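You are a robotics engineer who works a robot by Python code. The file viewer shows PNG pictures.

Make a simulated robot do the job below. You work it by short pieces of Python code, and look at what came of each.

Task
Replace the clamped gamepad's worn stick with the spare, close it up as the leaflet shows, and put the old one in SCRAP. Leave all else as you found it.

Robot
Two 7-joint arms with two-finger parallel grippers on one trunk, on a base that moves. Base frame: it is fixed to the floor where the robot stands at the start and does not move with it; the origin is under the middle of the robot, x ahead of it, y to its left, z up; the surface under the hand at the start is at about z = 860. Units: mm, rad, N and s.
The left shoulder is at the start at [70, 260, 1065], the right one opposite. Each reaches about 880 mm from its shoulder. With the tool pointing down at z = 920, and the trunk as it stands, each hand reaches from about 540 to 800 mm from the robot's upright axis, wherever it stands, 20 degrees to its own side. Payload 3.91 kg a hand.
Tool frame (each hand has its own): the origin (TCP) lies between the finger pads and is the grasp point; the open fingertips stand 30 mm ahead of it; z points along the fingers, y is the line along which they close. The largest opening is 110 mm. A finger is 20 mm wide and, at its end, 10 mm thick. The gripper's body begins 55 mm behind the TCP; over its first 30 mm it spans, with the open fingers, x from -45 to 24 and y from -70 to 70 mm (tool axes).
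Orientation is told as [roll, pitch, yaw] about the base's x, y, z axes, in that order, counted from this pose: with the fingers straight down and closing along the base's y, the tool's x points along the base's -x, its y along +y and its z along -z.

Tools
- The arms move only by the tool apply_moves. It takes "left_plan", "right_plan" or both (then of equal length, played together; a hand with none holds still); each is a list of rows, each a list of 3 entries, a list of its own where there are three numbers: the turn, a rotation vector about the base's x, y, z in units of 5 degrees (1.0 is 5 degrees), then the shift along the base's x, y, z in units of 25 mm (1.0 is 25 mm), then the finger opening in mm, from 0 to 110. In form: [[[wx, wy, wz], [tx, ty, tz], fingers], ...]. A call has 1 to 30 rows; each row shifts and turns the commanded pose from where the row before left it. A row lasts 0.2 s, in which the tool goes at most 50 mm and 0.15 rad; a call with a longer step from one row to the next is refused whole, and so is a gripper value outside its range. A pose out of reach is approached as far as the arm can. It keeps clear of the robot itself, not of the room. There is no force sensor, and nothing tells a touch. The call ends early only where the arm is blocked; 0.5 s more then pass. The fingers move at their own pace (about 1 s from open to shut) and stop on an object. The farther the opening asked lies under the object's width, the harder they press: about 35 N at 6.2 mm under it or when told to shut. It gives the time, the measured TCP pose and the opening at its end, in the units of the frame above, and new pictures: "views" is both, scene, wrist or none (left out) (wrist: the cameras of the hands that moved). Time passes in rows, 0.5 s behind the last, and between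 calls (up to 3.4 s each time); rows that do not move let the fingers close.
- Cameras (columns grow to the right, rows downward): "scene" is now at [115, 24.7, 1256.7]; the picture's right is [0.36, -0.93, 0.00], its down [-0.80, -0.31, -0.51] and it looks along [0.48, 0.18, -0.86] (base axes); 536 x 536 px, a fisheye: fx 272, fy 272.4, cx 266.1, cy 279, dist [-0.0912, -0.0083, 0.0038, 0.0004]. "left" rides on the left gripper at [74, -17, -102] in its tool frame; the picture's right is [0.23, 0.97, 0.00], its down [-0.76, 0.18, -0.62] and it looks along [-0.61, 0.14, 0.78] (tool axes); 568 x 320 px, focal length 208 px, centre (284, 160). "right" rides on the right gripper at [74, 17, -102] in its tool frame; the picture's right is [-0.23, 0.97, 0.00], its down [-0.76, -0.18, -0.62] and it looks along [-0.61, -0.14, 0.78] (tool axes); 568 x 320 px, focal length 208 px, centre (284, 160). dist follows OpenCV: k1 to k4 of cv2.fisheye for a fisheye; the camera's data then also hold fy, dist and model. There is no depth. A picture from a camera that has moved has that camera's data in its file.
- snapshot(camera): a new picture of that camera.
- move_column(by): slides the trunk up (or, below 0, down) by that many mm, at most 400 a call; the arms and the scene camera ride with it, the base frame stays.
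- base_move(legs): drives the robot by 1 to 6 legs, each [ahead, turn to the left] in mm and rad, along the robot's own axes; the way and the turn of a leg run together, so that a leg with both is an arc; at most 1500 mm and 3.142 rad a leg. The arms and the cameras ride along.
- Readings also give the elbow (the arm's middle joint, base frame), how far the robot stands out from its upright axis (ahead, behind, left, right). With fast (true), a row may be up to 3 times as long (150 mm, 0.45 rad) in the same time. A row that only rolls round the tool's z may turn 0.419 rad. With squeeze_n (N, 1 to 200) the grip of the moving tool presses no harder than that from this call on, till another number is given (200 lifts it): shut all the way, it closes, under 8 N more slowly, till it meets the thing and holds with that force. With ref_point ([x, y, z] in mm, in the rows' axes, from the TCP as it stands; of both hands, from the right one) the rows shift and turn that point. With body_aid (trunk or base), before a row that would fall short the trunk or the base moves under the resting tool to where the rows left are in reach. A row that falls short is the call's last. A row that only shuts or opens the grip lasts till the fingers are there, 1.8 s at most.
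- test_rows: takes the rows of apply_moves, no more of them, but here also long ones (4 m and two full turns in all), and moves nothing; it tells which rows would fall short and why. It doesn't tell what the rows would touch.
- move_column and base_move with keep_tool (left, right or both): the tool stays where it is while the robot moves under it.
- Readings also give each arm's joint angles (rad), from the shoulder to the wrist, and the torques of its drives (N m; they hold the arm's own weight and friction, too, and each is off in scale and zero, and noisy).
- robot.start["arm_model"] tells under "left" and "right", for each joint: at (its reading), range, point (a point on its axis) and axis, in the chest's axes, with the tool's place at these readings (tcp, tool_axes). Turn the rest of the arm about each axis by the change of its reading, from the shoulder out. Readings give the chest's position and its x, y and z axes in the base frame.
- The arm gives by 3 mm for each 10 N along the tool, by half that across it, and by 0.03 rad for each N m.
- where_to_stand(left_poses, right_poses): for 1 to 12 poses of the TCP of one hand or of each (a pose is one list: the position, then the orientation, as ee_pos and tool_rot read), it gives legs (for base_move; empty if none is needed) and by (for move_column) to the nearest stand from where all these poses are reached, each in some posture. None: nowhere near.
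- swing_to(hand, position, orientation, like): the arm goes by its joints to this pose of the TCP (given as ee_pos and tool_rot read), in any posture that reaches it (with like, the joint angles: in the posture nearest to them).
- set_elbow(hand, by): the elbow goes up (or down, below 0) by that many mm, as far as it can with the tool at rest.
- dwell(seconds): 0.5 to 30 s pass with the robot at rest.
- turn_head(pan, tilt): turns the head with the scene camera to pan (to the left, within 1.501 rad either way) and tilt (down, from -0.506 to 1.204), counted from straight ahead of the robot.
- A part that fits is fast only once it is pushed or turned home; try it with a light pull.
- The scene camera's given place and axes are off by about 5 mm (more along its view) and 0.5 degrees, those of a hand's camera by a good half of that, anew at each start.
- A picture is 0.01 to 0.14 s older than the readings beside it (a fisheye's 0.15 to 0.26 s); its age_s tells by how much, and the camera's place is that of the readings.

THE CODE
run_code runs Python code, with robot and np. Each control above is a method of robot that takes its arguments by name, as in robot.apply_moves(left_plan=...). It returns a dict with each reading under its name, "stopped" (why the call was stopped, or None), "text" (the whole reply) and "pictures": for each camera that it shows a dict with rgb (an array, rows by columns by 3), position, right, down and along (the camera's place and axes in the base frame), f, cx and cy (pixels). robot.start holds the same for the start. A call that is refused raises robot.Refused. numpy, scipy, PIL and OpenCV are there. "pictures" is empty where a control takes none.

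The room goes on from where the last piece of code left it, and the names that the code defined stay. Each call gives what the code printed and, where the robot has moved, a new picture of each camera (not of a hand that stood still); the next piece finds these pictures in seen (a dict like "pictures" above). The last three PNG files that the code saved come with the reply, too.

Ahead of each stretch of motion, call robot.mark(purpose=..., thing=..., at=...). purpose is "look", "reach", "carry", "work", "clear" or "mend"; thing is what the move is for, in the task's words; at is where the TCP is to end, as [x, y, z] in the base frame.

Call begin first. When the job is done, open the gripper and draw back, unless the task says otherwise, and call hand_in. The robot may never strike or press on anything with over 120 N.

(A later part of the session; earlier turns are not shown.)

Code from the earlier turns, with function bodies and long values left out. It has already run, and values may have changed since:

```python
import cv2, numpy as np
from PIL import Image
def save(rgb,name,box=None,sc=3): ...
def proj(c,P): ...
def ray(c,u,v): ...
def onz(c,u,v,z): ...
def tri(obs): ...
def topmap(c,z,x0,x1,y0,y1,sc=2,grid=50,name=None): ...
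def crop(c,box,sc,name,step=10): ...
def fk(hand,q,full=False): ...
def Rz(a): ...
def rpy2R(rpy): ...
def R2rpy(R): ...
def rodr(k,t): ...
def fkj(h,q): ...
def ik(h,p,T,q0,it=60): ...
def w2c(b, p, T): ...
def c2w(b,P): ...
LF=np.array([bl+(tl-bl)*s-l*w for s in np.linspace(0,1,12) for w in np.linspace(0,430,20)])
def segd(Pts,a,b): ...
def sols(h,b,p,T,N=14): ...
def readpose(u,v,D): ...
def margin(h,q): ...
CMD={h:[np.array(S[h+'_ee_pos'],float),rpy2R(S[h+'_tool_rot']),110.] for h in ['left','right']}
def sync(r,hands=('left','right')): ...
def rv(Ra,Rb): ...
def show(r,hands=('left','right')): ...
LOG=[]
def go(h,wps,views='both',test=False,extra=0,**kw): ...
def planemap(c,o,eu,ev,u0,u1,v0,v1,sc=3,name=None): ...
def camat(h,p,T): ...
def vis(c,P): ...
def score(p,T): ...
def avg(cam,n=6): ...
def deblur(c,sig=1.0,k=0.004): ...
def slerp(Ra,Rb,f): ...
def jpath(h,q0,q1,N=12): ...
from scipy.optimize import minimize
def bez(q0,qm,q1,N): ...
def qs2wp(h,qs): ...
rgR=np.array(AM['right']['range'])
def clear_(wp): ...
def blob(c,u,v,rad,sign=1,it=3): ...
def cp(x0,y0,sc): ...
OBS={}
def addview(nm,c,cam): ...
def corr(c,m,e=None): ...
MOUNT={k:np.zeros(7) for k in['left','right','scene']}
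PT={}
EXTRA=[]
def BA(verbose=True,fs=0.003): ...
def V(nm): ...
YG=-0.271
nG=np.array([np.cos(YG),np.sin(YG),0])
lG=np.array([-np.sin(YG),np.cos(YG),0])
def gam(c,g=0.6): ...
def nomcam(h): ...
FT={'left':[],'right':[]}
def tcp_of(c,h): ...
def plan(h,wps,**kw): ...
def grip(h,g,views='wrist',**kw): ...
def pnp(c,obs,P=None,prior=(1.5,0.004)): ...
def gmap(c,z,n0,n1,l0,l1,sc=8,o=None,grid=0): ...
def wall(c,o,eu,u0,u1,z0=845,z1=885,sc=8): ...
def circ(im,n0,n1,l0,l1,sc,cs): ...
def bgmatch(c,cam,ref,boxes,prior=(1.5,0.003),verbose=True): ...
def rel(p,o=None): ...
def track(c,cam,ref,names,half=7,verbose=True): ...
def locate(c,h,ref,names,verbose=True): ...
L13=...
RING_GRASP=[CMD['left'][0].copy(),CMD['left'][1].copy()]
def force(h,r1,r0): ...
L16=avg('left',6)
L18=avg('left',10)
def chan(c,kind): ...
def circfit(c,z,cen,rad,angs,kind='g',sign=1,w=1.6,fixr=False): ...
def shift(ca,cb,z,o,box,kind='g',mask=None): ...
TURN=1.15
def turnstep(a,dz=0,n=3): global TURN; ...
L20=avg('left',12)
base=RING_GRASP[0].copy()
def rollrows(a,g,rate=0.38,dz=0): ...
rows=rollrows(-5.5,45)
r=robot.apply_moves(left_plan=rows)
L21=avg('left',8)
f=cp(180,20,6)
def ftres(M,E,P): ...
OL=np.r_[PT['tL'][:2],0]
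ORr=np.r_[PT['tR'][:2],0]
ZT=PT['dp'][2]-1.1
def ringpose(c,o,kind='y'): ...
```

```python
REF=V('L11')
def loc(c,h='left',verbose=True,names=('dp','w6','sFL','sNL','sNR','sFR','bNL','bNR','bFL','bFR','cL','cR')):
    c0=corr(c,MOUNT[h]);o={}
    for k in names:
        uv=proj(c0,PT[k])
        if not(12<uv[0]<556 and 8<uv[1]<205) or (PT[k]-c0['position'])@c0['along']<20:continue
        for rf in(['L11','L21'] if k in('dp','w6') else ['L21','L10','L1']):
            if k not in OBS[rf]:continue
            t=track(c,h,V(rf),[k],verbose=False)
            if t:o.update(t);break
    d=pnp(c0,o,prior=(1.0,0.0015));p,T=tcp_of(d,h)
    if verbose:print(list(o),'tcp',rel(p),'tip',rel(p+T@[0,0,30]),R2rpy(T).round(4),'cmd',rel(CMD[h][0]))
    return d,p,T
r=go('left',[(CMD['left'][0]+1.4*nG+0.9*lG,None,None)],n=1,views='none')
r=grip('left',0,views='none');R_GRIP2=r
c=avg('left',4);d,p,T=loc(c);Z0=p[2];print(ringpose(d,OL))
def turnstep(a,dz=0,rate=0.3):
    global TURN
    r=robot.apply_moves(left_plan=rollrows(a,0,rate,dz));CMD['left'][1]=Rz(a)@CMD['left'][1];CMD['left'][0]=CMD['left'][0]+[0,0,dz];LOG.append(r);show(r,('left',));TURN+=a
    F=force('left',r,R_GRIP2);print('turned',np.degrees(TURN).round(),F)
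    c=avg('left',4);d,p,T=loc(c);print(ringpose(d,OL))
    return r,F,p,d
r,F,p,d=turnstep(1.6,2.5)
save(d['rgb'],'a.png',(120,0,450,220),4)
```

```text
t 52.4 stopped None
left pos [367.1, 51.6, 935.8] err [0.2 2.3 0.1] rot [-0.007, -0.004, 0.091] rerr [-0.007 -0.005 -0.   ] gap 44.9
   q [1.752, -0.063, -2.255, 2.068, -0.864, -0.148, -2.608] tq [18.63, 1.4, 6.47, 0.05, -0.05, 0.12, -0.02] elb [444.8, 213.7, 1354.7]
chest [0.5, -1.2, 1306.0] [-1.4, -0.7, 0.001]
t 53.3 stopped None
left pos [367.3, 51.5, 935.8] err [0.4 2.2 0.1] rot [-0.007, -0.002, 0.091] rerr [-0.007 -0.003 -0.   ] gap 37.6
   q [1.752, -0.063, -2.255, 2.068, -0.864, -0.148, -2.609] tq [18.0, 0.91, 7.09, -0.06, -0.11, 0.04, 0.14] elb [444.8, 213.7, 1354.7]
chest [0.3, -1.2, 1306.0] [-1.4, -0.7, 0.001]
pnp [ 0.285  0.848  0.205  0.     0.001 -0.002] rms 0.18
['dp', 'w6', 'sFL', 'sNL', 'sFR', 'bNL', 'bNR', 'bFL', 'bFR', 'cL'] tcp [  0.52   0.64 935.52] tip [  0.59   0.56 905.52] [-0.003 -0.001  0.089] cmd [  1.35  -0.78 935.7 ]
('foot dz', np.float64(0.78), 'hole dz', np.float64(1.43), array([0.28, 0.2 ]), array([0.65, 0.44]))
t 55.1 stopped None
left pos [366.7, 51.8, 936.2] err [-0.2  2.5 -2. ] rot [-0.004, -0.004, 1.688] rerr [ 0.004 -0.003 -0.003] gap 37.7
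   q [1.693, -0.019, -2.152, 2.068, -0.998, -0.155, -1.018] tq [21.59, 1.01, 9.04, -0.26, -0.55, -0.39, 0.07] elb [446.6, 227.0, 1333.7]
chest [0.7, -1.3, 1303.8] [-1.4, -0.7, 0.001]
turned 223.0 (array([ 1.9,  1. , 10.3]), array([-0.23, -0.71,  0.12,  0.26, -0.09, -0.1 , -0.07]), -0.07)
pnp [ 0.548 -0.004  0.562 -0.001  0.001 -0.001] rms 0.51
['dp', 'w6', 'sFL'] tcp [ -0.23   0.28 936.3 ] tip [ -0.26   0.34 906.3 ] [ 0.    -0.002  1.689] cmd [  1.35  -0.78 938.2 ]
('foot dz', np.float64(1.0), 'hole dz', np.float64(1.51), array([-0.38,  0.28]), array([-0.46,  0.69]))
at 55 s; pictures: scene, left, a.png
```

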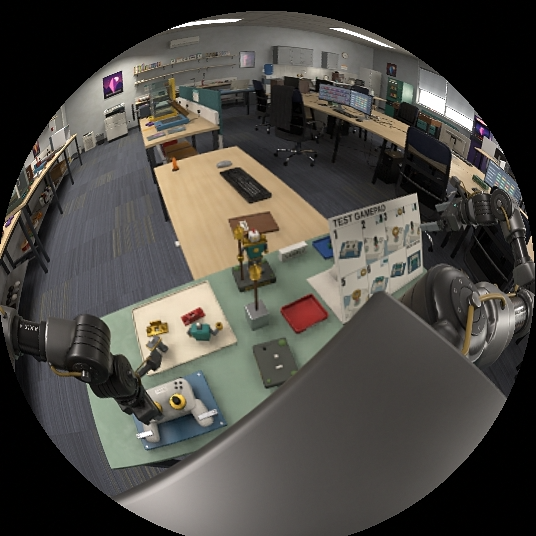

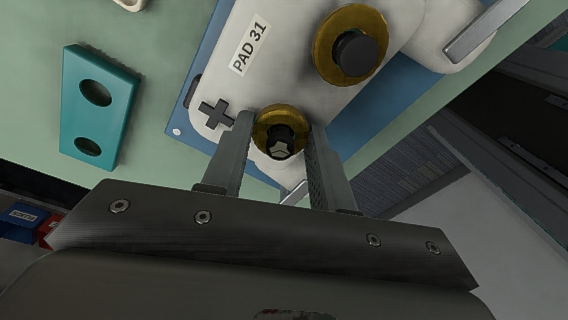

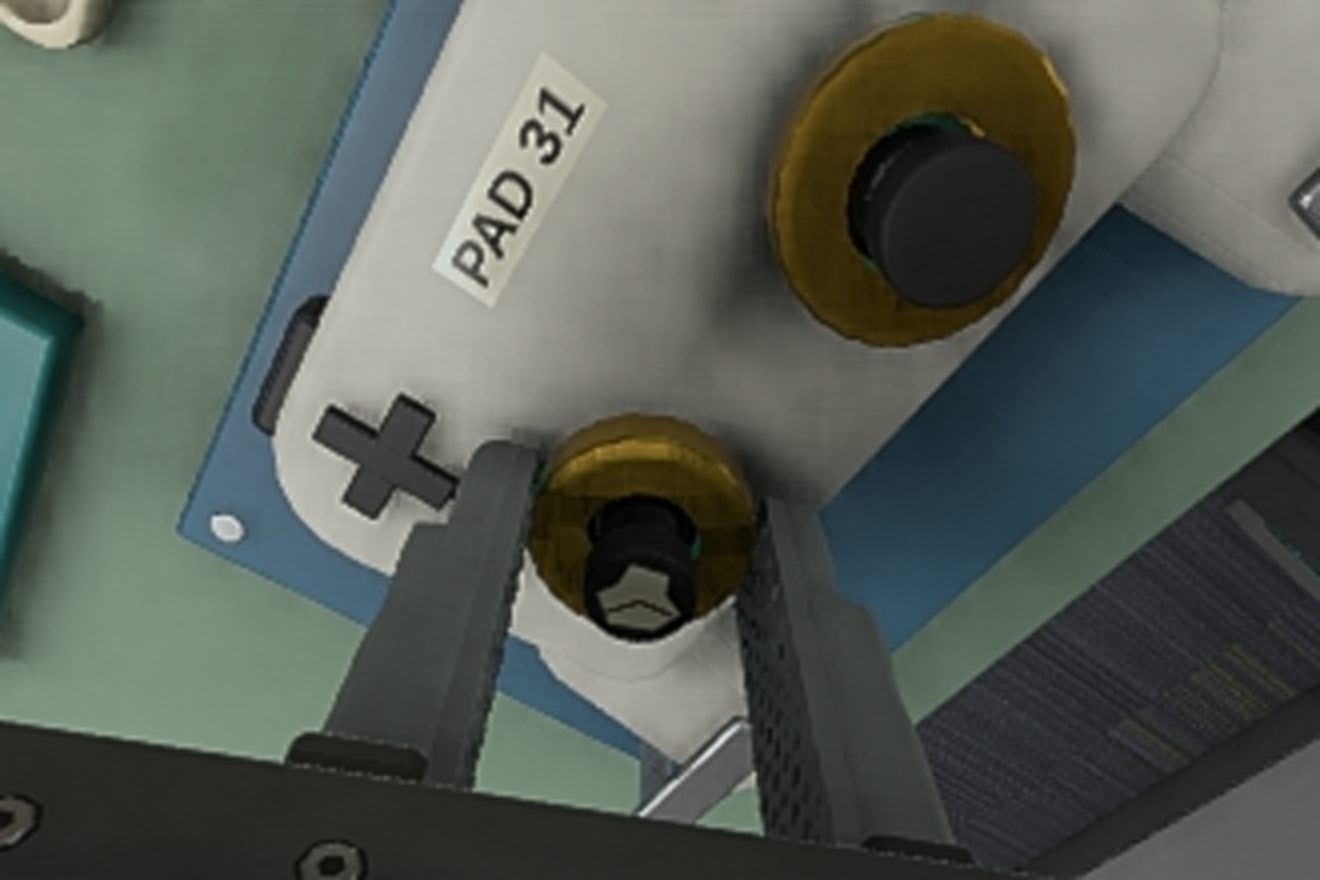

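```python
STEPS=[(TURN,p,d)]
for a in(1.375,1.375):
    r,F,p,d=turnstep(a,0.4);STEPS.append((TURN,p,d))
    if r['stopped'] or F[0][2]<4 or abs(r['left_joint torques'][6])>0.3: break
print('R',ringpose(d,ORr))
Image.fromarray(np.hstack([crop(x,(225,85,335,210),6,None) for x in(L13,d)])).save('a.png')
```

```text
t 57.1 stopped None
left pos [365.9, 49.8, 935.4] err [-1.   0.5 -3.2] rot [-0.004, -0.002, 3.068] rerr [0.004 0.002 0.002] gap 37.0
   q [1.618, 0.019, -2.061, 2.049, -1.114, -0.173, 0.335] tq [21.82, 0.13, 9.67, -0.78, -0.21, -0.47, 0.0] elb [448.7, 238.2, 1313.1]
chest [-0.9, 0.6, 1306.6] [-1.4, -0.7, 0.001]
turned 302.0 (array([ 2.7, -0.4,  9.9]), array([-0.03, -1.09,  0.05, -0.1 , -0.09,  0.  , -0.14]), -0.14)
pnp [-0.938 -0.155 -0.993  0.001  0.    -0.001] rms 0.3
['dp', 'w6', 'bNL', 'bNR', 'bFL', 'bFR'] tcp [ -0.35  -0.16 936.82] tip [ -0.37  -0.02 906.82] [-0.005  0.     3.069] cmd [  1.35  -0.78 938.6 ]
('foot dz', np.float64(1.36), 'hole dz', np.float64(1.6), array([-0.63, -0.03]), array([-0.86, -0.19]))
t 58.8 stopped None
left pos [366.2, 49.8, 935.7] err [-0.7  0.5 -3.3] rot [-0.007, -0.003, -1.839] rerr [-0.001  0.008  0.003] gap 37.0
   q [1.562, 0.054, -1.983, 2.047, -1.199, -0.187, 1.689] tq [20.84, 0.47, 9.58, 1.56, -0.62, 0.22, 0.04] elb [447.3, 251.7, 1292.3]
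chest [0.9, -0.9, 1306.9] [-1.4, -0.7, 0.001]
turned 381.0 (array([-1.7,  1.7, 13.6]), array([-0.73, -0.78,  0.22,  0.56, -0.14, -0.19, -0.1 ]), -0.1)
pnp [ 0.033  0.059  0.962  0.    -0.    -0.001] rms 0.07
['dp', 'w6', 'sFL', 'bNL'] tcp [  0.33  -0.76 936.72] tip [  0.22  -0.85 906.72] [-0.004 -0.003 -1.839] cmd [  1.35  -0.78 939.  ]
('foot dz', np.float64(2.7), 'hole dz', np.float64(2.58), array([ 0.2 , -1.17]), array([ 0.31, -1.37]))
R ('foot dz', np.float64(1.02), 'hole dz', np.float64(0.97), array([ 0.67, -0.88]), array([ 0.26, -1.01]))
at 59 s; pictures: scene, left, a.png
```

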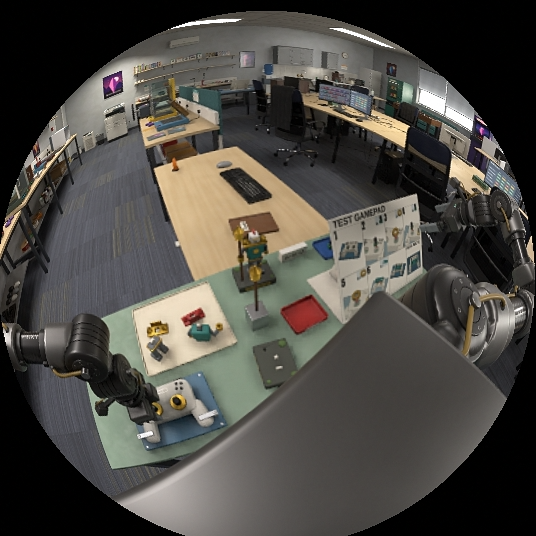

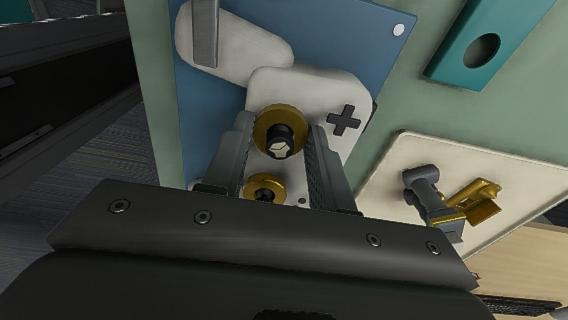

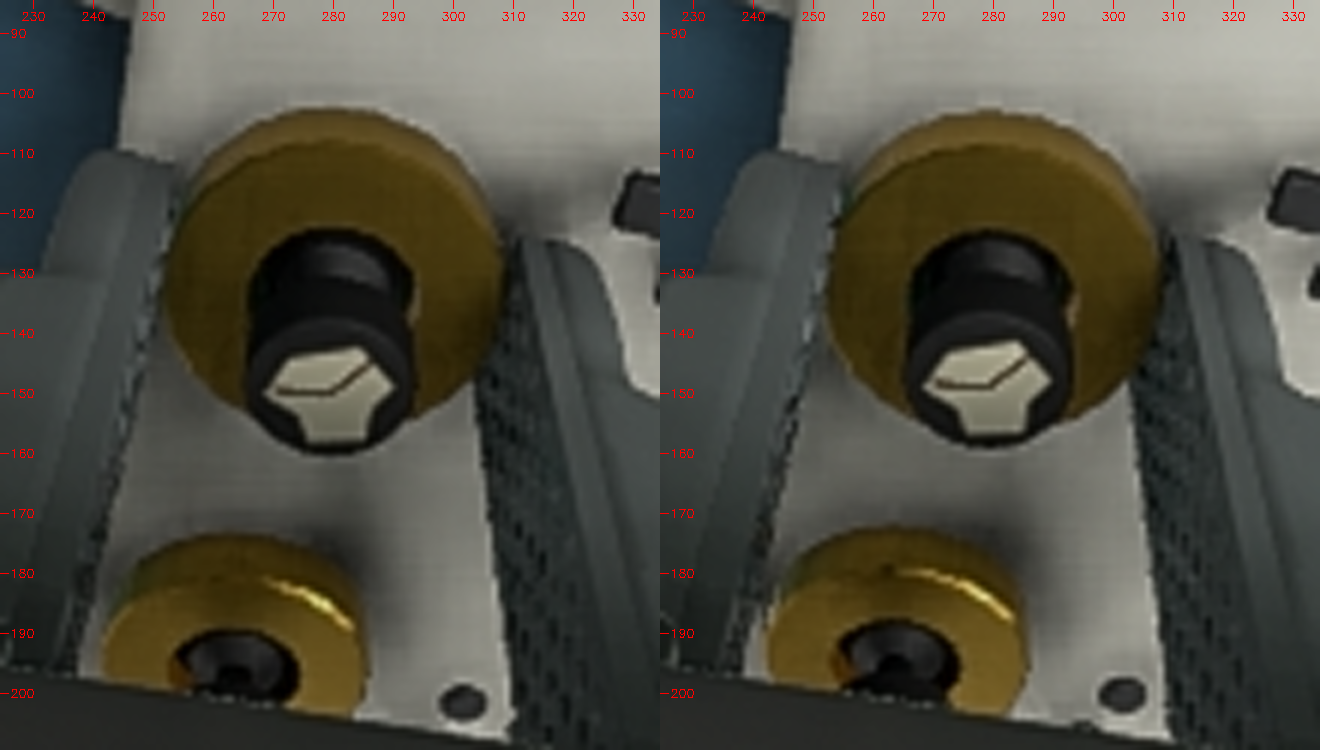

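```python
r,F,p,d=turnstep(1.2,0.3);STEPS.append((TURN,p,d))
save(d['rgb'],'a.png',(120,0,450,220),4)
```

```text
t 60.2 stopped None
left pos [365.4, 51.5, 937.9] err [-1.5  2.2 -1.4] rot [-0.006, -0.003, -0.637] rerr [-0.007  0.001  0.005] gap 37.0
   q [1.559, 0.058, -1.984, 2.047, -1.196, -0.197, 2.887] tq [21.78, 0.04, 9.32, 0.75, -0.3, -0.05, -0.02] elb [449.9, 255.4, 1291.2]
chest [0.5, -0.7, 1309.6] [-1.4, -0.7, 0.001]
turned 450.0 (array([-0. ,  0.6, 11.6]), array([ 0.29, -1.04, -0.19,  0.34, -0.06, -0.11, -0.16]), -0.16)
pnp [-0.422 -0.334  0.811 -0.     0.001 -0.001] rms 0.23
['w6', 'sFL', 'bNR', 'cL'] tcp [  0.5    0.29 937.62] tip [  0.4    0.11 907.62] [-0.007  0.001 -0.639] cmd [  1.35  -0.78 939.3 ]
('foot dz', np.float64(2.24), 'hole dz', np.float64(2.36), array([ 0.97, -0.11]), array([ 1.27, -0.13]))
at 60 s; pictures: scene, left, a.png
```

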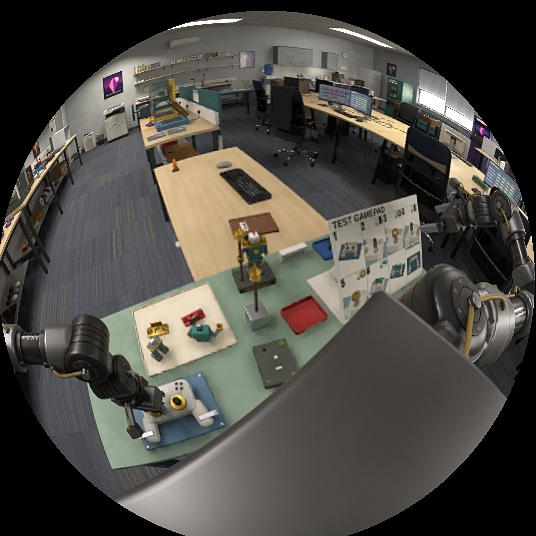

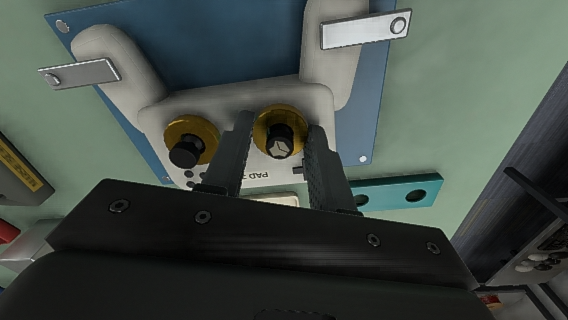

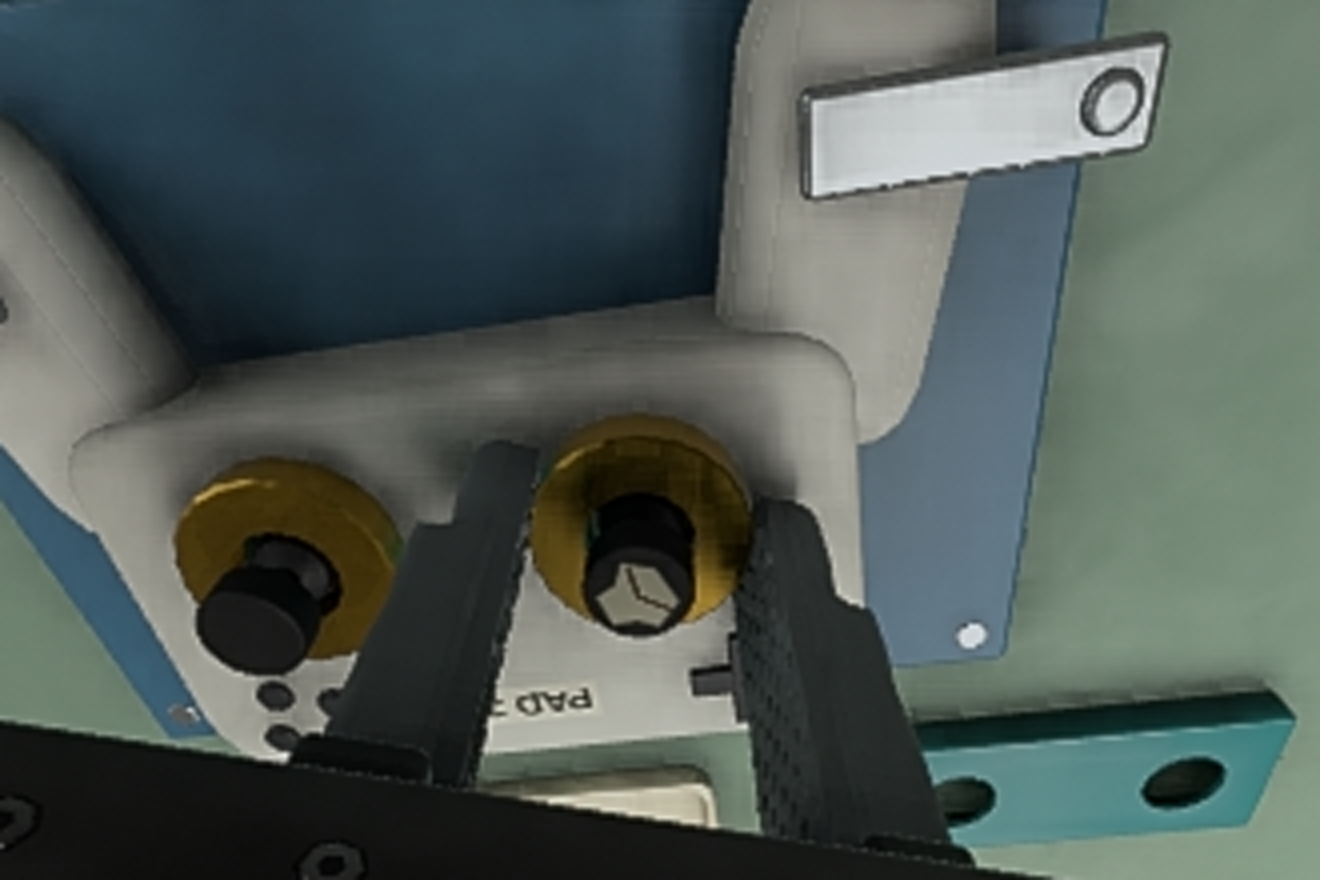

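```python
def windback(a,dz,g=45):
    rows=[[[0,0,0],[0,0,dz/25],g],[[0,0,0],[0,0,0],g]]+rollrows(a,g,0.40)
    r=robot.apply_moves(left_plan=rows);CMD['left'][1]=Rz(a)@CMD['left'][1];CMD['left'][0]=CMD['left'][0]+[0,0,dz];CMD['left'][2]=g;LOG.append(r);show(r,('left',))
    c=avg('left',4);return loc(c)
d,p,T=windback(-5.6,-1.9)
e=rel(p);print(ringpose(d,OL))
if max(abs(e[0]),abs(e[1]))>0.9:
    r=go('left',[(CMD['left'][0]-0.8*e[0]*nG-0.8*e[1]*lG,None,None)],n=1,views='none')
r=grip('left',0,views='none');R_GRIP2=r
c=avg('left',4);d,p,T=loc(c);print(ringpose(d,OL));G3=(TURN,p,d)
for a,dz in[(1.55,2.4)]:
    r,F,p,d=turnstep(a,dz);STEPS.append((TURN,p,d))
save(d['rgb'],'a.png',(120,0,450,220),4)
```

```text
t 64.1 stopped None
left pos [364.9, 51.0, 938.2] err [-2.   1.7  0.8] rot [-0.005, -0.004, 0.038] rerr [-0.005 -0.004 -0.003] gap 45.2
   q [1.738, -0.049, -2.224, 2.072, -0.901, -0.152, -2.662] tq [18.52, 0.79, 6.91, 0.06, -0.2, 0.13, 0.11] elb [442.2, 218.2, 1354.2]
chest [-0.6, -0.1, 1306.0] [-1.4, -0.7, 0.001]
pnp [-1.111 -0.953  0.87   0.001  0.001 -0.001] rms 0.18
['dp', 'w6', 'sFL', 'sNL', 'sFR', 'bNL', 'bNR', 'bFL', 'bFR', 'cL'] tcp [  0.     0.01 937.97] tip [  0.07  -0.11 907.97] [-0.004 -0.001  0.036] cmd [  1.35  -0.78 937.4 ]
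('foot dz', np.float64(1.93), 'hole dz', np.float64(2.73), array([0.68, 0.53]), array([1.2, 0.9]))
t 65.1 stopped None
left pos [365.6, 50.6, 937.7] err [-1.3  1.3  0.3] rot [-0.005, -0.004, 0.038] rerr [-0.005 -0.004 -0.003] gap 37.8
   q [1.738, -0.051, -2.224, 2.072, -0.902, -0.152, -2.66] tq [18.11, 0.93, 6.63, -0.11, 0.03, -0.02, 0.04] elb [446.5, 214.7, 1349.5]
chest [-0.5, 0.3, 1306.0] [-1.4, -0.7, 0.001]
pnp [-1.165 -1.034  0.804  0.001  0.001 -0.   ] rms 0.19
['dp', 'w6', 'sNL', 'sFR', 'bNL', 'bNR', 'bFL', 'bFR', 'cL'] tcp [ -0.62   0.24 937.44] tip [ -0.56   0.16 907.44] [-0.003 -0.001  0.036] cmd [  1.35  -0.78 937.4 ]
('foot dz', np.float64(2.05), 'hole dz', np.float64(2.69), array([0.73, 0.57]), array([1.31, 0.68]))
t 66.9 stopped None
left pos [366.3, 50.5, 938.2] err [-0.6  1.2 -1.6] rot [-0.005, -0.002, 1.594] rerr [ 0.002 -0.005  0.003] gap 37.8
   q [1.669, -0.007, -2.124, 2.063, -1.035, -0.166, -1.121] tq [21.58, 2.02, 9.04, -0.49, -0.48, -0.08, 0.06] elb [446.9, 231.0, 1327.1]
chest [0.1, -0.8, 1307.7] [-1.4, -0.7, 0.001]
turned 539.0 (array([ 1. ,  1.5, 12.4]), array([-0.69,  0.25,  0.36, -0.36, -0.06,  0.09,  0.02]), 0.02)
pnp [-0.981  0.099  0.877 -0.001  0.001 -0.   ] rms 0.48
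['dp', 'w6', 'sFL'] tcp [ -0.02  -0.5  937.98] tip [  0.07  -0.49 907.98] [-0.003  0.001  1.593] cmd [  1.35  -0.78 939.8 ]
('foot dz', np.float64(2.61), 'hole dz', np.float64(2.89), array([-0.63,  0.97]), array([-0.74,  1.39]))
at 67 s; pictures: scene, left, a.png
```

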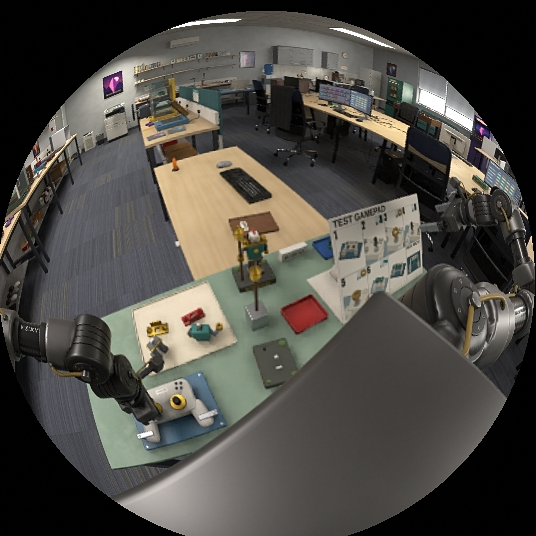

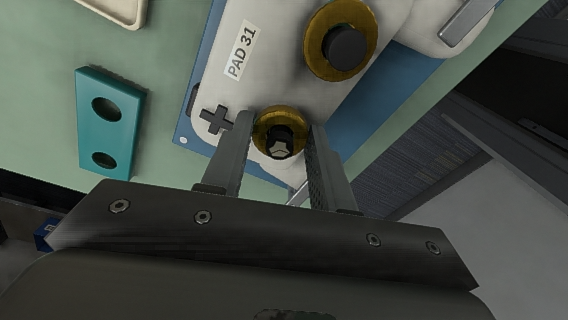

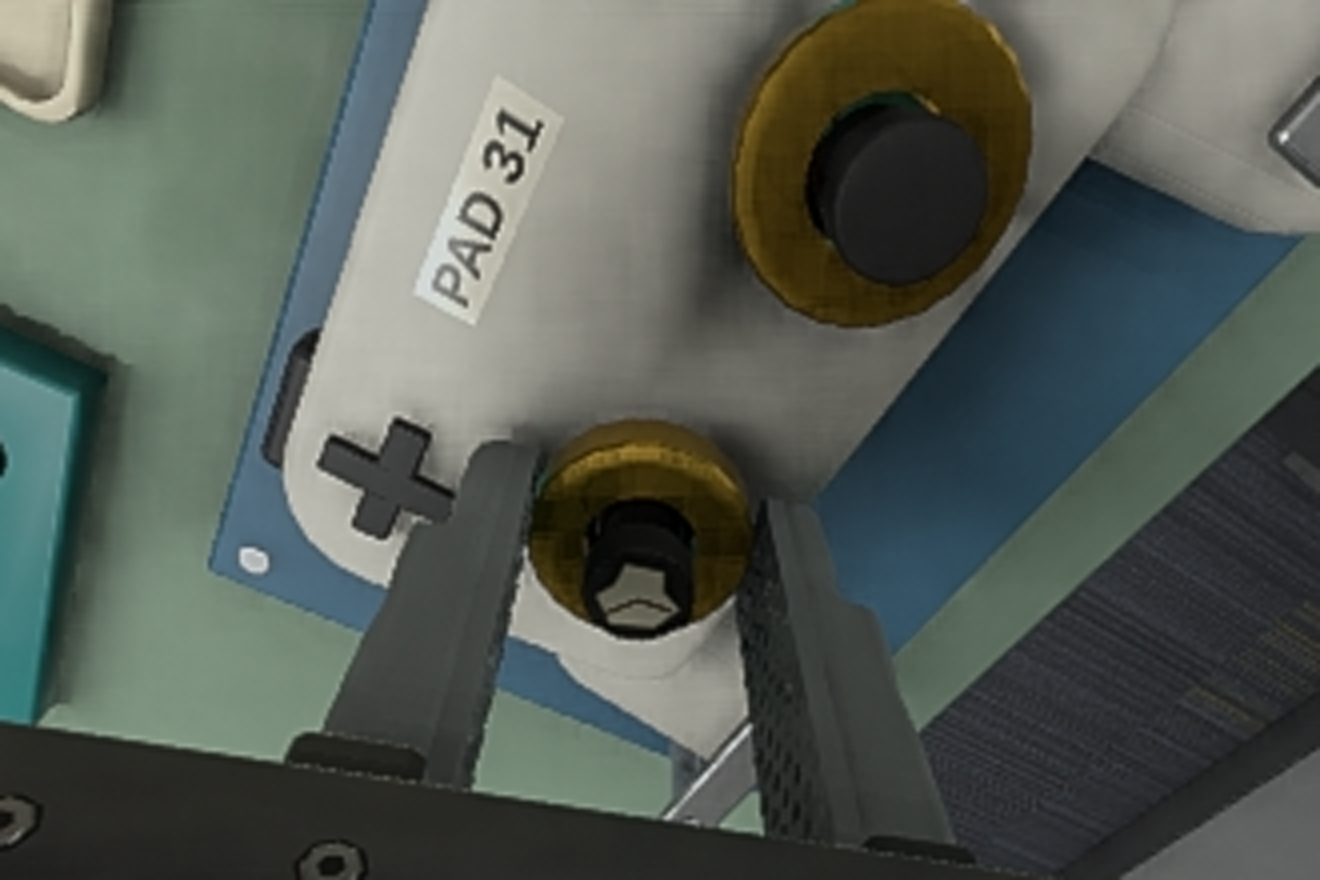

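```python
for a in(1.45,1.4,1.1):
    r,F,p,d=turnstep(a,0.4);STEPS.append((TURN,p,d))
    if r['stopped'] or F[0][2]<5 or abs(r['left_joint torques'][6])>0.3: break
save(d['rgb'],'a.png',(120,0,450,220),4)
```

```text
t 68.5 stopped None
left pos [367.1, 50.7, 937.2] err [ 0.2  1.4 -3. ] rot [-0.003, -0.003, 3.042] rerr [0.003 0.003 0.001] gap 37.8
   q [1.597, 0.03, -2.042, 2.044, -1.138, -0.182, 0.298] tq [21.1, 0.41, 9.34, 0.99, -0.69, 0.27, 0.05] elb [447.3, 242.7, 1308.6]
chest [0.7, -0.3, 1310.1] [-1.4, -0.7, 0.001]
turned 622.0 (array([-1.6,  2.1, 14.8]), array([-1.02, -1.11,  0.45,  0.04, -0.2 , -0.07,  0.01]), 0.01)
pnp [ 0.216 -0.435  0.568  0.    -0.    -0.001] rms 0.32
['dp', 'w6', 'bNL', 'bNR', 'bFL', 'bFR'] tcp [  0.34   0.03 937.76] tip [  0.31   0.09 907.76] [-0.002 -0.001  3.043] cmd [  1.35  -0.78 940.2 ]
('foot dz', np.float64(2.63), 'hole dz', np.float64(2.77), array([-1.13, -0.3 ]), array([-1.47, -0.39]))
t 70.0 stopped None
left pos [366.3, 52.3, 938.4] err [-0.6  3.  -2.2] rot [-0.005, -0.003, -1.841] rerr [-0.002  0.006  0.001] gap 37.8
   q [1.55, 0.061, -1.967, 2.046, -1.22, -0.192, 1.686] tq [21.88, 0.58, 10.0, 0.4, -0.58, -0.34, 0.16] elb [448.2, 257.9, 1286.1]
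chest [0.6, -0.2, 1308.4] [-1.4, -0.7, 0.001]
turned 702.0 (array([ 1.2,  1.5, 14.7]), array([-1.14, -0.94,  0.43,  0.33, -0.19, -0.15,  0.12]), 0.12)
pnp [ 0.227  0.023  0.752 -0.    -0.     0.   ] rms 0.07
['dp', 'w6', 'sFL', 'bNL'] tcp [  0.29   0.15 938.04] tip [  0.13   0.12 908.04] [-0.005 -0.001 -1.839] cmd [  1.35  -0.78 940.6 ]
('foot dz', np.float64(3.56), 'hole dz', np.float64(3.45), array([ 0.18, -1.56]), array([ 0.41, -1.83]))
t 71.4 stopped None
left pos [366.8, 50.6, 940.6] err [-0.1  1.3 -0.4] rot [-0.005, -0.003, -0.742] rerr [-0.006  0.001 -0.   ] gap 37.8
   q [1.55, 0.066, -1.951, 2.056, -1.234, -0.194, 2.789] tq [18.23, -0.16, 7.83, 0.33, -0.27, 0.02, 0.01] elb [449.5, 254.3, 1286.7]
chest [0.0, -0.5, 1306.5] [-1.4, -0.7, 0.001]
turned 765.0 (array([-0.6,  0.5,  4.4]), array([-1.03, -1.17,  0.42,  0.08, -0.2 , -0.08, -0.03]), -0.03)
pnp [ 0.872  0.622 -0.774 -0.     0.     0.   ] rms 0.09
['w6', 'sFL'] tcp [  0.96   0.24 940.81] tip [  0.97   0.13 910.81] [-0.003 -0.002 -0.742] cmd [  1.35  -0.78 941.  ]
Traceback (most recent call last):
  File "code56", line 22, in turnstep
    c=avg('left',4);d,p,T=loc(c);print(ringpose(d,OL))
                                       ~~~~~~~~^^^^^^
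  File "code55", line 7, in ringpose
    ft=circfit(c,ZT,o,19,a0+np.arange(-45,46,4),kind,-1,w=2.2,fixr=True)[0][:2];ho=circfit(c,ZT+9,o,9.4,a0+np.arange(-60,61,5),kind,1,w=2.2,fixr=True)[0][:2]
       ~~~~~~~^^^^^^^^^^^^^^^^^^^^^^^^^^^^^^^^^^^^^^^^^^^^^^^^^^^^^^^^^^
  File "code49", line 14, in circfit
    s=least_squares(lambda x:np.hypot(*(pts-x[:2]).T)-(rad if fixr else x[2]),[0,0,rad],loss='soft_l1',f_scale=0.15)
  File "code49", line 14, in <lambda>
    s=least_squares(lambda x:np.hypot(*(pts-x[:2]).T)-(rad if fixr else x[2]),[0,0,rad],loss='soft_l1',f_scale=0.15)
                                        ~~~^~~~~~
ValueError: operands could not be broadcast together with shapes (0,) (2,)
at 71 s; pictures: scene, left
```

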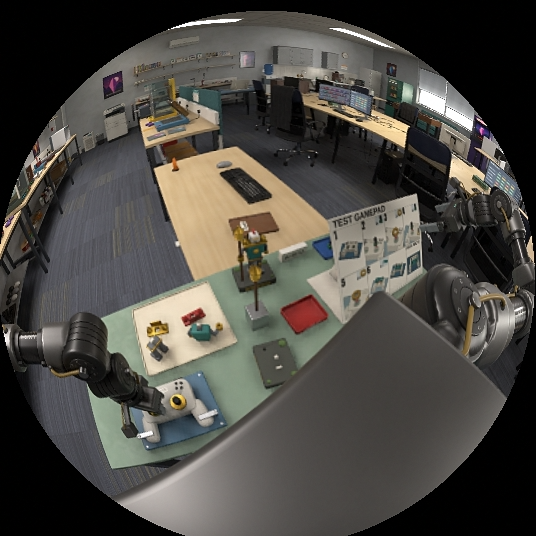

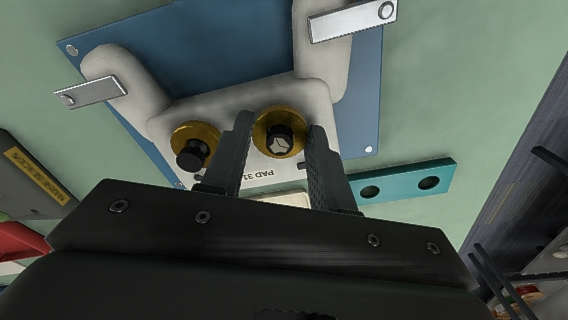

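```python
L22=avg('left',8);d22,p22,T22=loc(L22)
def ringcen(c,ztop,o=None):
    o=OL if o is None else o
    u=c['position']-np.r_[o[:2],c['position'][2]];a0=np.degrees(np.arctan2(u@lG,u@nG))
    return circfit(c,ztop,o,9.4,a0+np.arange(-70,71,5),'y',1,w=2.2,fixr=True),circfit(c,ztop-9,o,19,a0+np.arange(-50,51,4),'y',-1,w=2.2,fixr=True)
# ring's place in the hand, from the views on the thread
ZR0=ZT+9+1.0
for turn,p,d in STEPS[-3:]:
    z=ZR0+np.degrees(turn)/360*1.5;T=tcp_of(d,'left')[1];print(np.degrees(turn).round(),'ring top in tool',(T.T@(np.r_[OL[:2],z]-p)).round(2),ringcen(d,z))
RING_IN=T.T@(np.r_[OL[:2],z]-p)
print('now',rel(p22+T22@RING_IN),ringcen(d22,(p22+T22@RING_IN)[2]))
crop(gam(L22),(235,90,325,175),12,'a.png')
```

```text
pnp [ 0.875  0.621 -0.779 -0.     0.     0.   ] rms 0.09
['w6', 'sFL'] tcp [  0.97   0.24 940.8 ] tip [  0.97   0.12 910.8 ] [-0.003 -0.002 -0.742] cmd [  1.35  -0.78 941.  ]
539.0 ring top in tool [-0.48 -0.1  22.17] ((array([ 0.13, -0.17,  9.4 ]), np.float64(0.14), 29), (array([ 0.06, -0.19, 19.  ]), np.float64(0.52), 25))
622.0 ring top in tool [-0.33  0.02 21.6 ] ((array([0.34, 0.28, 9.4 ]), np.float64(0.09), 29), (array([ 0.28,  0.22, 19.  ]), np.float64(0.1), 26))
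702.0 ring top in tool [-0.13 -0.17 21.55] ((array([-0.01,  0.12,  9.4 ]), np.float64(0.09), 29), (array([-0.06,  0.06, 19.  ]), np.float64(0.07), 26))
now [  1.01  -0.06 919.26] ((array([ 0.66, -0.01,  9.4 ]), np.float64(0.4), 29), (array([ 0.76, -0.02, 19.  ]), np.float64(0.09), 25))
at 71 s; pictures: a.png
```

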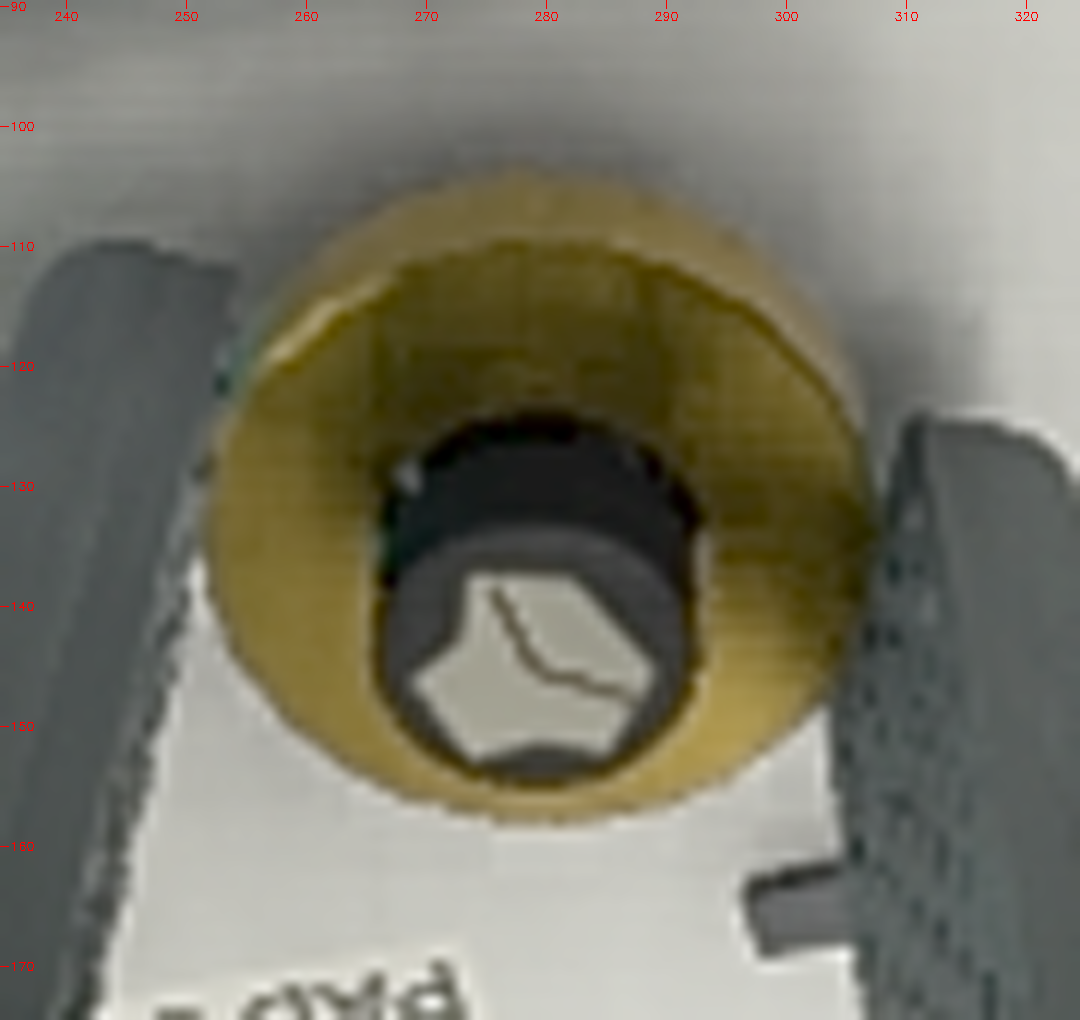

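```python
robot.mark(purpose="carry",thing="brass ring",at=[366,50,968])
p0=CMD['left'][0].copy()
r=go('left',[(p0-0.5*nG+[0,0,1.5],None,None),(p0-0.4*nG+[0,0,27],None,None)],v=5,rad=1,views='wrist')
print(force('left',r,R_GRIP2))
L23=avg('left',8);d23,p23,T23=loc(L23);crop(gam(L23),(225,70,335,175),10,'a.png')
```

```text
t 73.1 stopped None
left pos [365.3, 51.8, 968.9] err [-1.3  2.4  0.9] rot [-0.004, -0.005, -0.746] rerr [-0.006 -0.001 -0.004] gap 37.8
   q [1.604, 0.072, -1.908, 2.105, -1.258, -0.14, 2.831] tq [18.57, -0.12, 7.99, 0.09, -0.31, 0.09, -0.01] elb [451.6, 255.6, 1309.1]
chest [0.0, -0.2, 1306.5] [-1.4, -0.7, 0.001]
(array([-0.6,  0.7,  5.3]), array([-0.97, -1.24,  0.45, -0.12, -0.19, -0.02, -0.05]), -0.05)
pnp [ 0.288 -0.069 -0.08   0.    -0.    -0.001] rms 0.07
['sFL', 'sFR'] tcp [ -0.16   0.12 968.36] tip [ -0.17   0.04 938.36] [-0.002 -0.001 -0.745] cmd [  0.95  -0.78 968.  ]
at 73 s; pictures: scene, left, a.png
```

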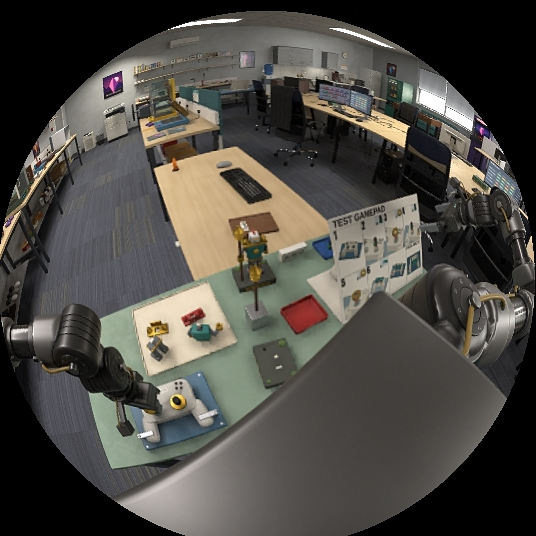

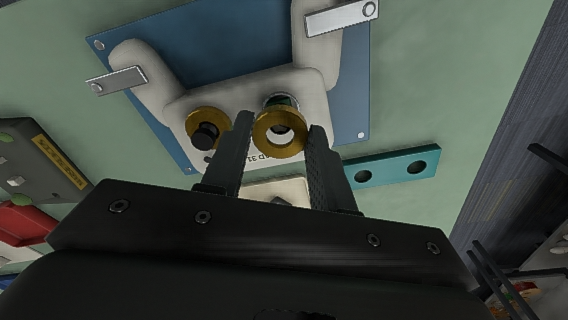

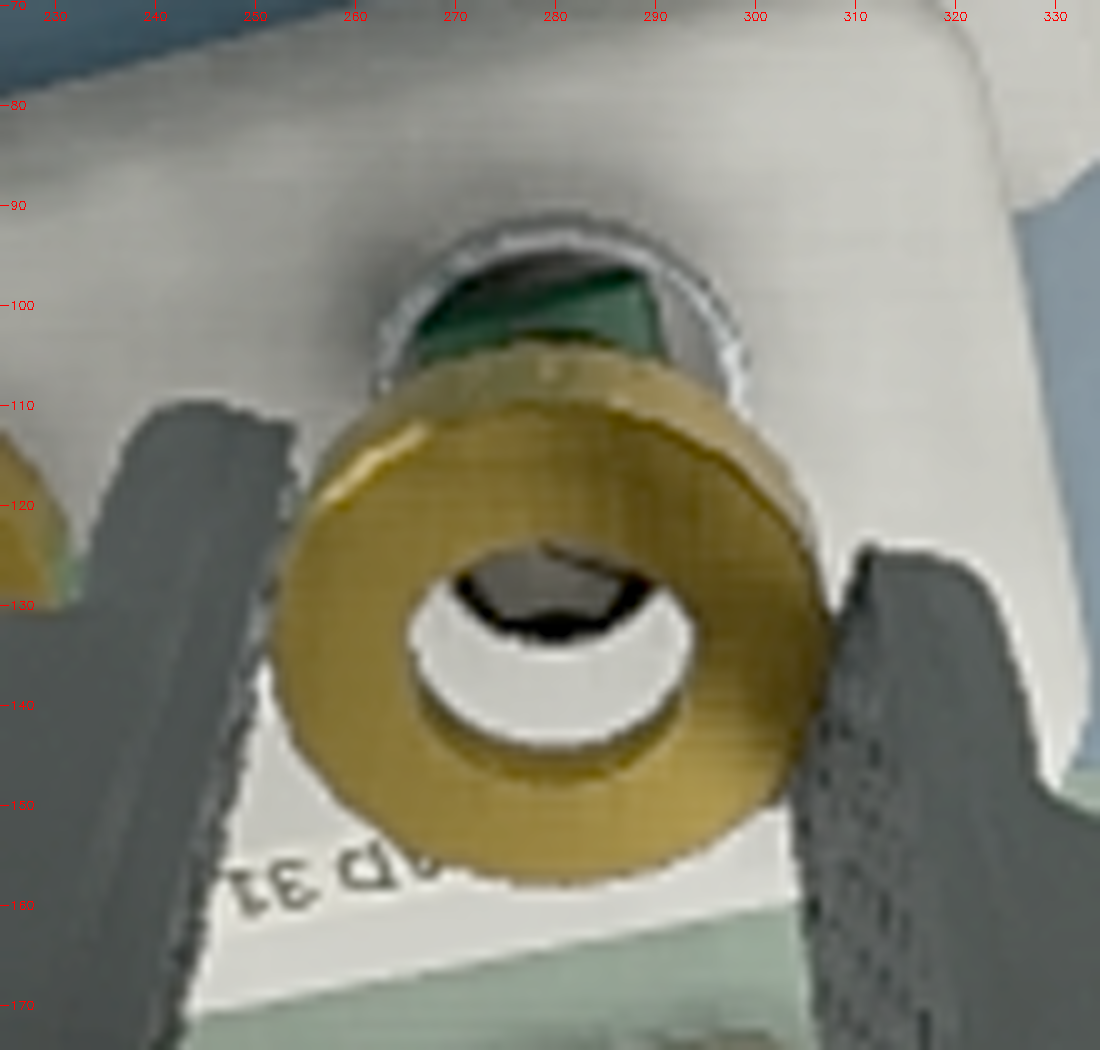

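```python
RING_HOVER=[CMD['left'][0].copy(),CMD['left'][1].copy()]
rl=LOG[-1];print(rl['right_ee_pos'],rl['right_tool_rot'],rl['right_joint angles'],CMD['right'][0],R2rpy(CMD['right'][1]),rl['chest position'])
BASE=(0.0,0.0,0.001,rl['chest position'][2])
qR=np.array(rl['right_joint angles'])
YR=YG-np.pi;TR=rpy2R([0,0,YR])
HOV=np.r_[OL[:2],1040]+10*nG-25*lG
pc,Tc=w2c(BASE,HOV,TR);q1,J=ik('right',pc,Tc,[1.9,-0.2,-2.0,1.9,-1.0,0.1,0.7]);print(q1,c2w(BASE,J)[3])
OBST=np.vstack([LF,[[413,-310,z] for z in range(900,1101,20)],[[520,-410,z] for z in range(900,1101,20)]])
def clear_(wp): return np.array([min(np.linalg.norm(OBST-(w[0]+w[1]@o),axis=1).min() for o in([0,-60,30],[0,60,30],[0,0,30],[85,17,-90])) for w in wp])
def cost(qm):
    qs=np.array(bez(qR,qm,q1,14));wp=qs2wp('right',qs);P=np.array([w[0] for w in wp])
    m=np.minimum(qs-rgR[:,0],rgR[:,1]-qs)[1:-1]
    return np.sum(np.maximum(0,85-clear_(wp))**2)+np.sum(np.maximum(0,0.15-m)**2)*2e4+np.linalg.norm(np.diff(P,axis=0),axis=1).sum()+60*np.sum((qm-(qR+q1)/2)**2)
o=minimize(cost,(qR+q1)/2,method='Powell',options=dict(maxiter=8));wpR=qs2wp('right',bez(qR,o.x,q1,14));wpR[-1]=(HOV,TR)
print(clear_(wpR).round());print(np.array([w[0] for w in wpR]).round().T);print(np.array([R2rpy(w[1]) for w in wpR]).round(2).T)
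wpR=[(w[0],w[1],40 if i>3 else 110) for i,w in enumerate(wpR)]
rowsR,endR,_=plan('right',wpR,rad=30,v=45,w=0.14)
PARK=np.r_[OL[:2],1010]+20*nG+195*lG
rowsL,endL,_=plan('left',[(CMD['left'][0]+[0,0,25]+15*lG,None,None),(PARK,None,None)],v=30,rad=25)
rowsL+=[[[0,0,0],[0,0,0],0]]*(len(rowsR)-len(rowsL))
print(len(rowsR),robot.test_rows(left_plan=rowsL,right_plan=rowsR)['text'])
```

```text
[169.4, -778.0, 1161.8] [0.353, 0.736, -2.989] [1.819, 2.327, -1.344, 1.749, -1.222, 0.091, -2.162] [ 171.318 -777.689 1161.815] [ 0.352  0.736 -2.992] [0.0, -0.2, 1306.5]
[ 1.92  -0.148 -1.97   1.999 -1.024  0.138  0.815] [ 421.787 -175.861 1422.049]
[ 83.  93. 111. 127. 152. 148. 131. 118. 125. 149. 182. 219. 253. 283.]
[[ 260.  324.  367.  395.  411.  419.  420.  417.  410.  401.  389.  378.  370.  369.]
 [-711. -636. -559. -485. -416. -351. -291. -235. -181. -131.  -84.  -42.   -6.   24.]
 [1207. 1240. 1261. 1271. 1274. 1270. 1262. 1248. 1230. 1206. 1175. 1137. 1091. 1040.]]
[[ 0.29  0.19  0.08 -0.05 -0.17 -0.26 -0.34 -0.38 -0.4  -0.38 -0.31 -0.21 -0.1   0.  ]
 [ 0.83  0.87  0.87  0.84  0.77  0.68  0.57  0.43  0.29  0.14  0.02 -0.06 -0.08  0.  ]
 [-2.87 -2.78 -2.74 -2.73 -2.73 -2.74 -2.75 -2.78 -2.81 -2.87 -2.96 -3.08  3.04  2.87]]
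24 every row is in reach
at 73 s; pictures: scene
```

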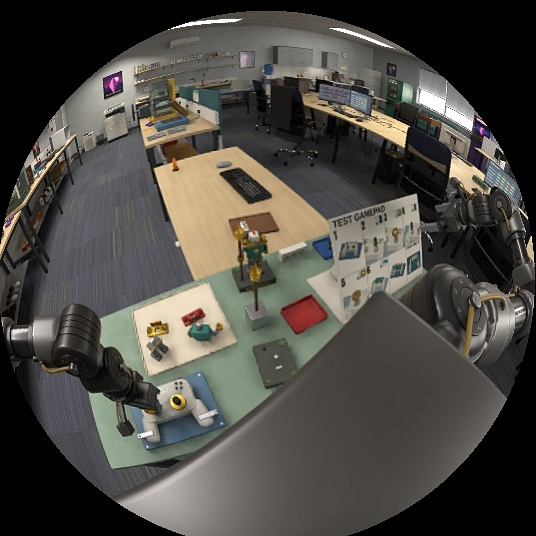

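```python
robot.mark(purpose="reach",thing="worn stick",at=[366,50,945])
r=robot.apply_moves(left_plan=rowsL,right_plan=rowsR,views='both');CMD['left']=endL;CMD['right']=endR;LOG.append(r);show(r)
R4=avg('right',16);D4=deblur(R4,1.0,0.003);L24=avg('left',8)
save(D4['rgb'],'a.png',None,2.5);save(gam(L24,0.7)['rgb'],'b.png',(0,0,300,200),4.5)
```

```text
t 78.6 stopped None
left pos [436.5, 234.5, 1010.9] err [-0.8  1.5  0.9] rot [-0.004, -0.005, -0.746] rerr [-0.006 -0.001 -0.004] gap 37.8
   q [1.799, 0.6, -2.016, 2.149, -1.201, -0.009, 2.33] tq [18.61, -1.45, 7.61, -0.63, -0.24, 0.05, 0.02] elb [397.2, 450.9, 1360.6]
right pos [365.9, 22.0, 1037.4] err [-2.9 -1.7 -2.6] rot [0.003, -0.005, 2.877] rerr [-0.002  0.006  0.006] gap 39.9
   q [1.82, -0.106, -1.836, 1.998, -1.203, 0.113, 0.785] tq [18.75, 3.27, 6.78, -0.56, 0.0, 0.12, 0.07] elb [434.8, -191.2, 1385.1]
chest [-1.0, -0.1, 1300.8] [-1.4, -0.7, 0.001]
at 79 s; pictures: scene, right, left, a.png, b.png
```

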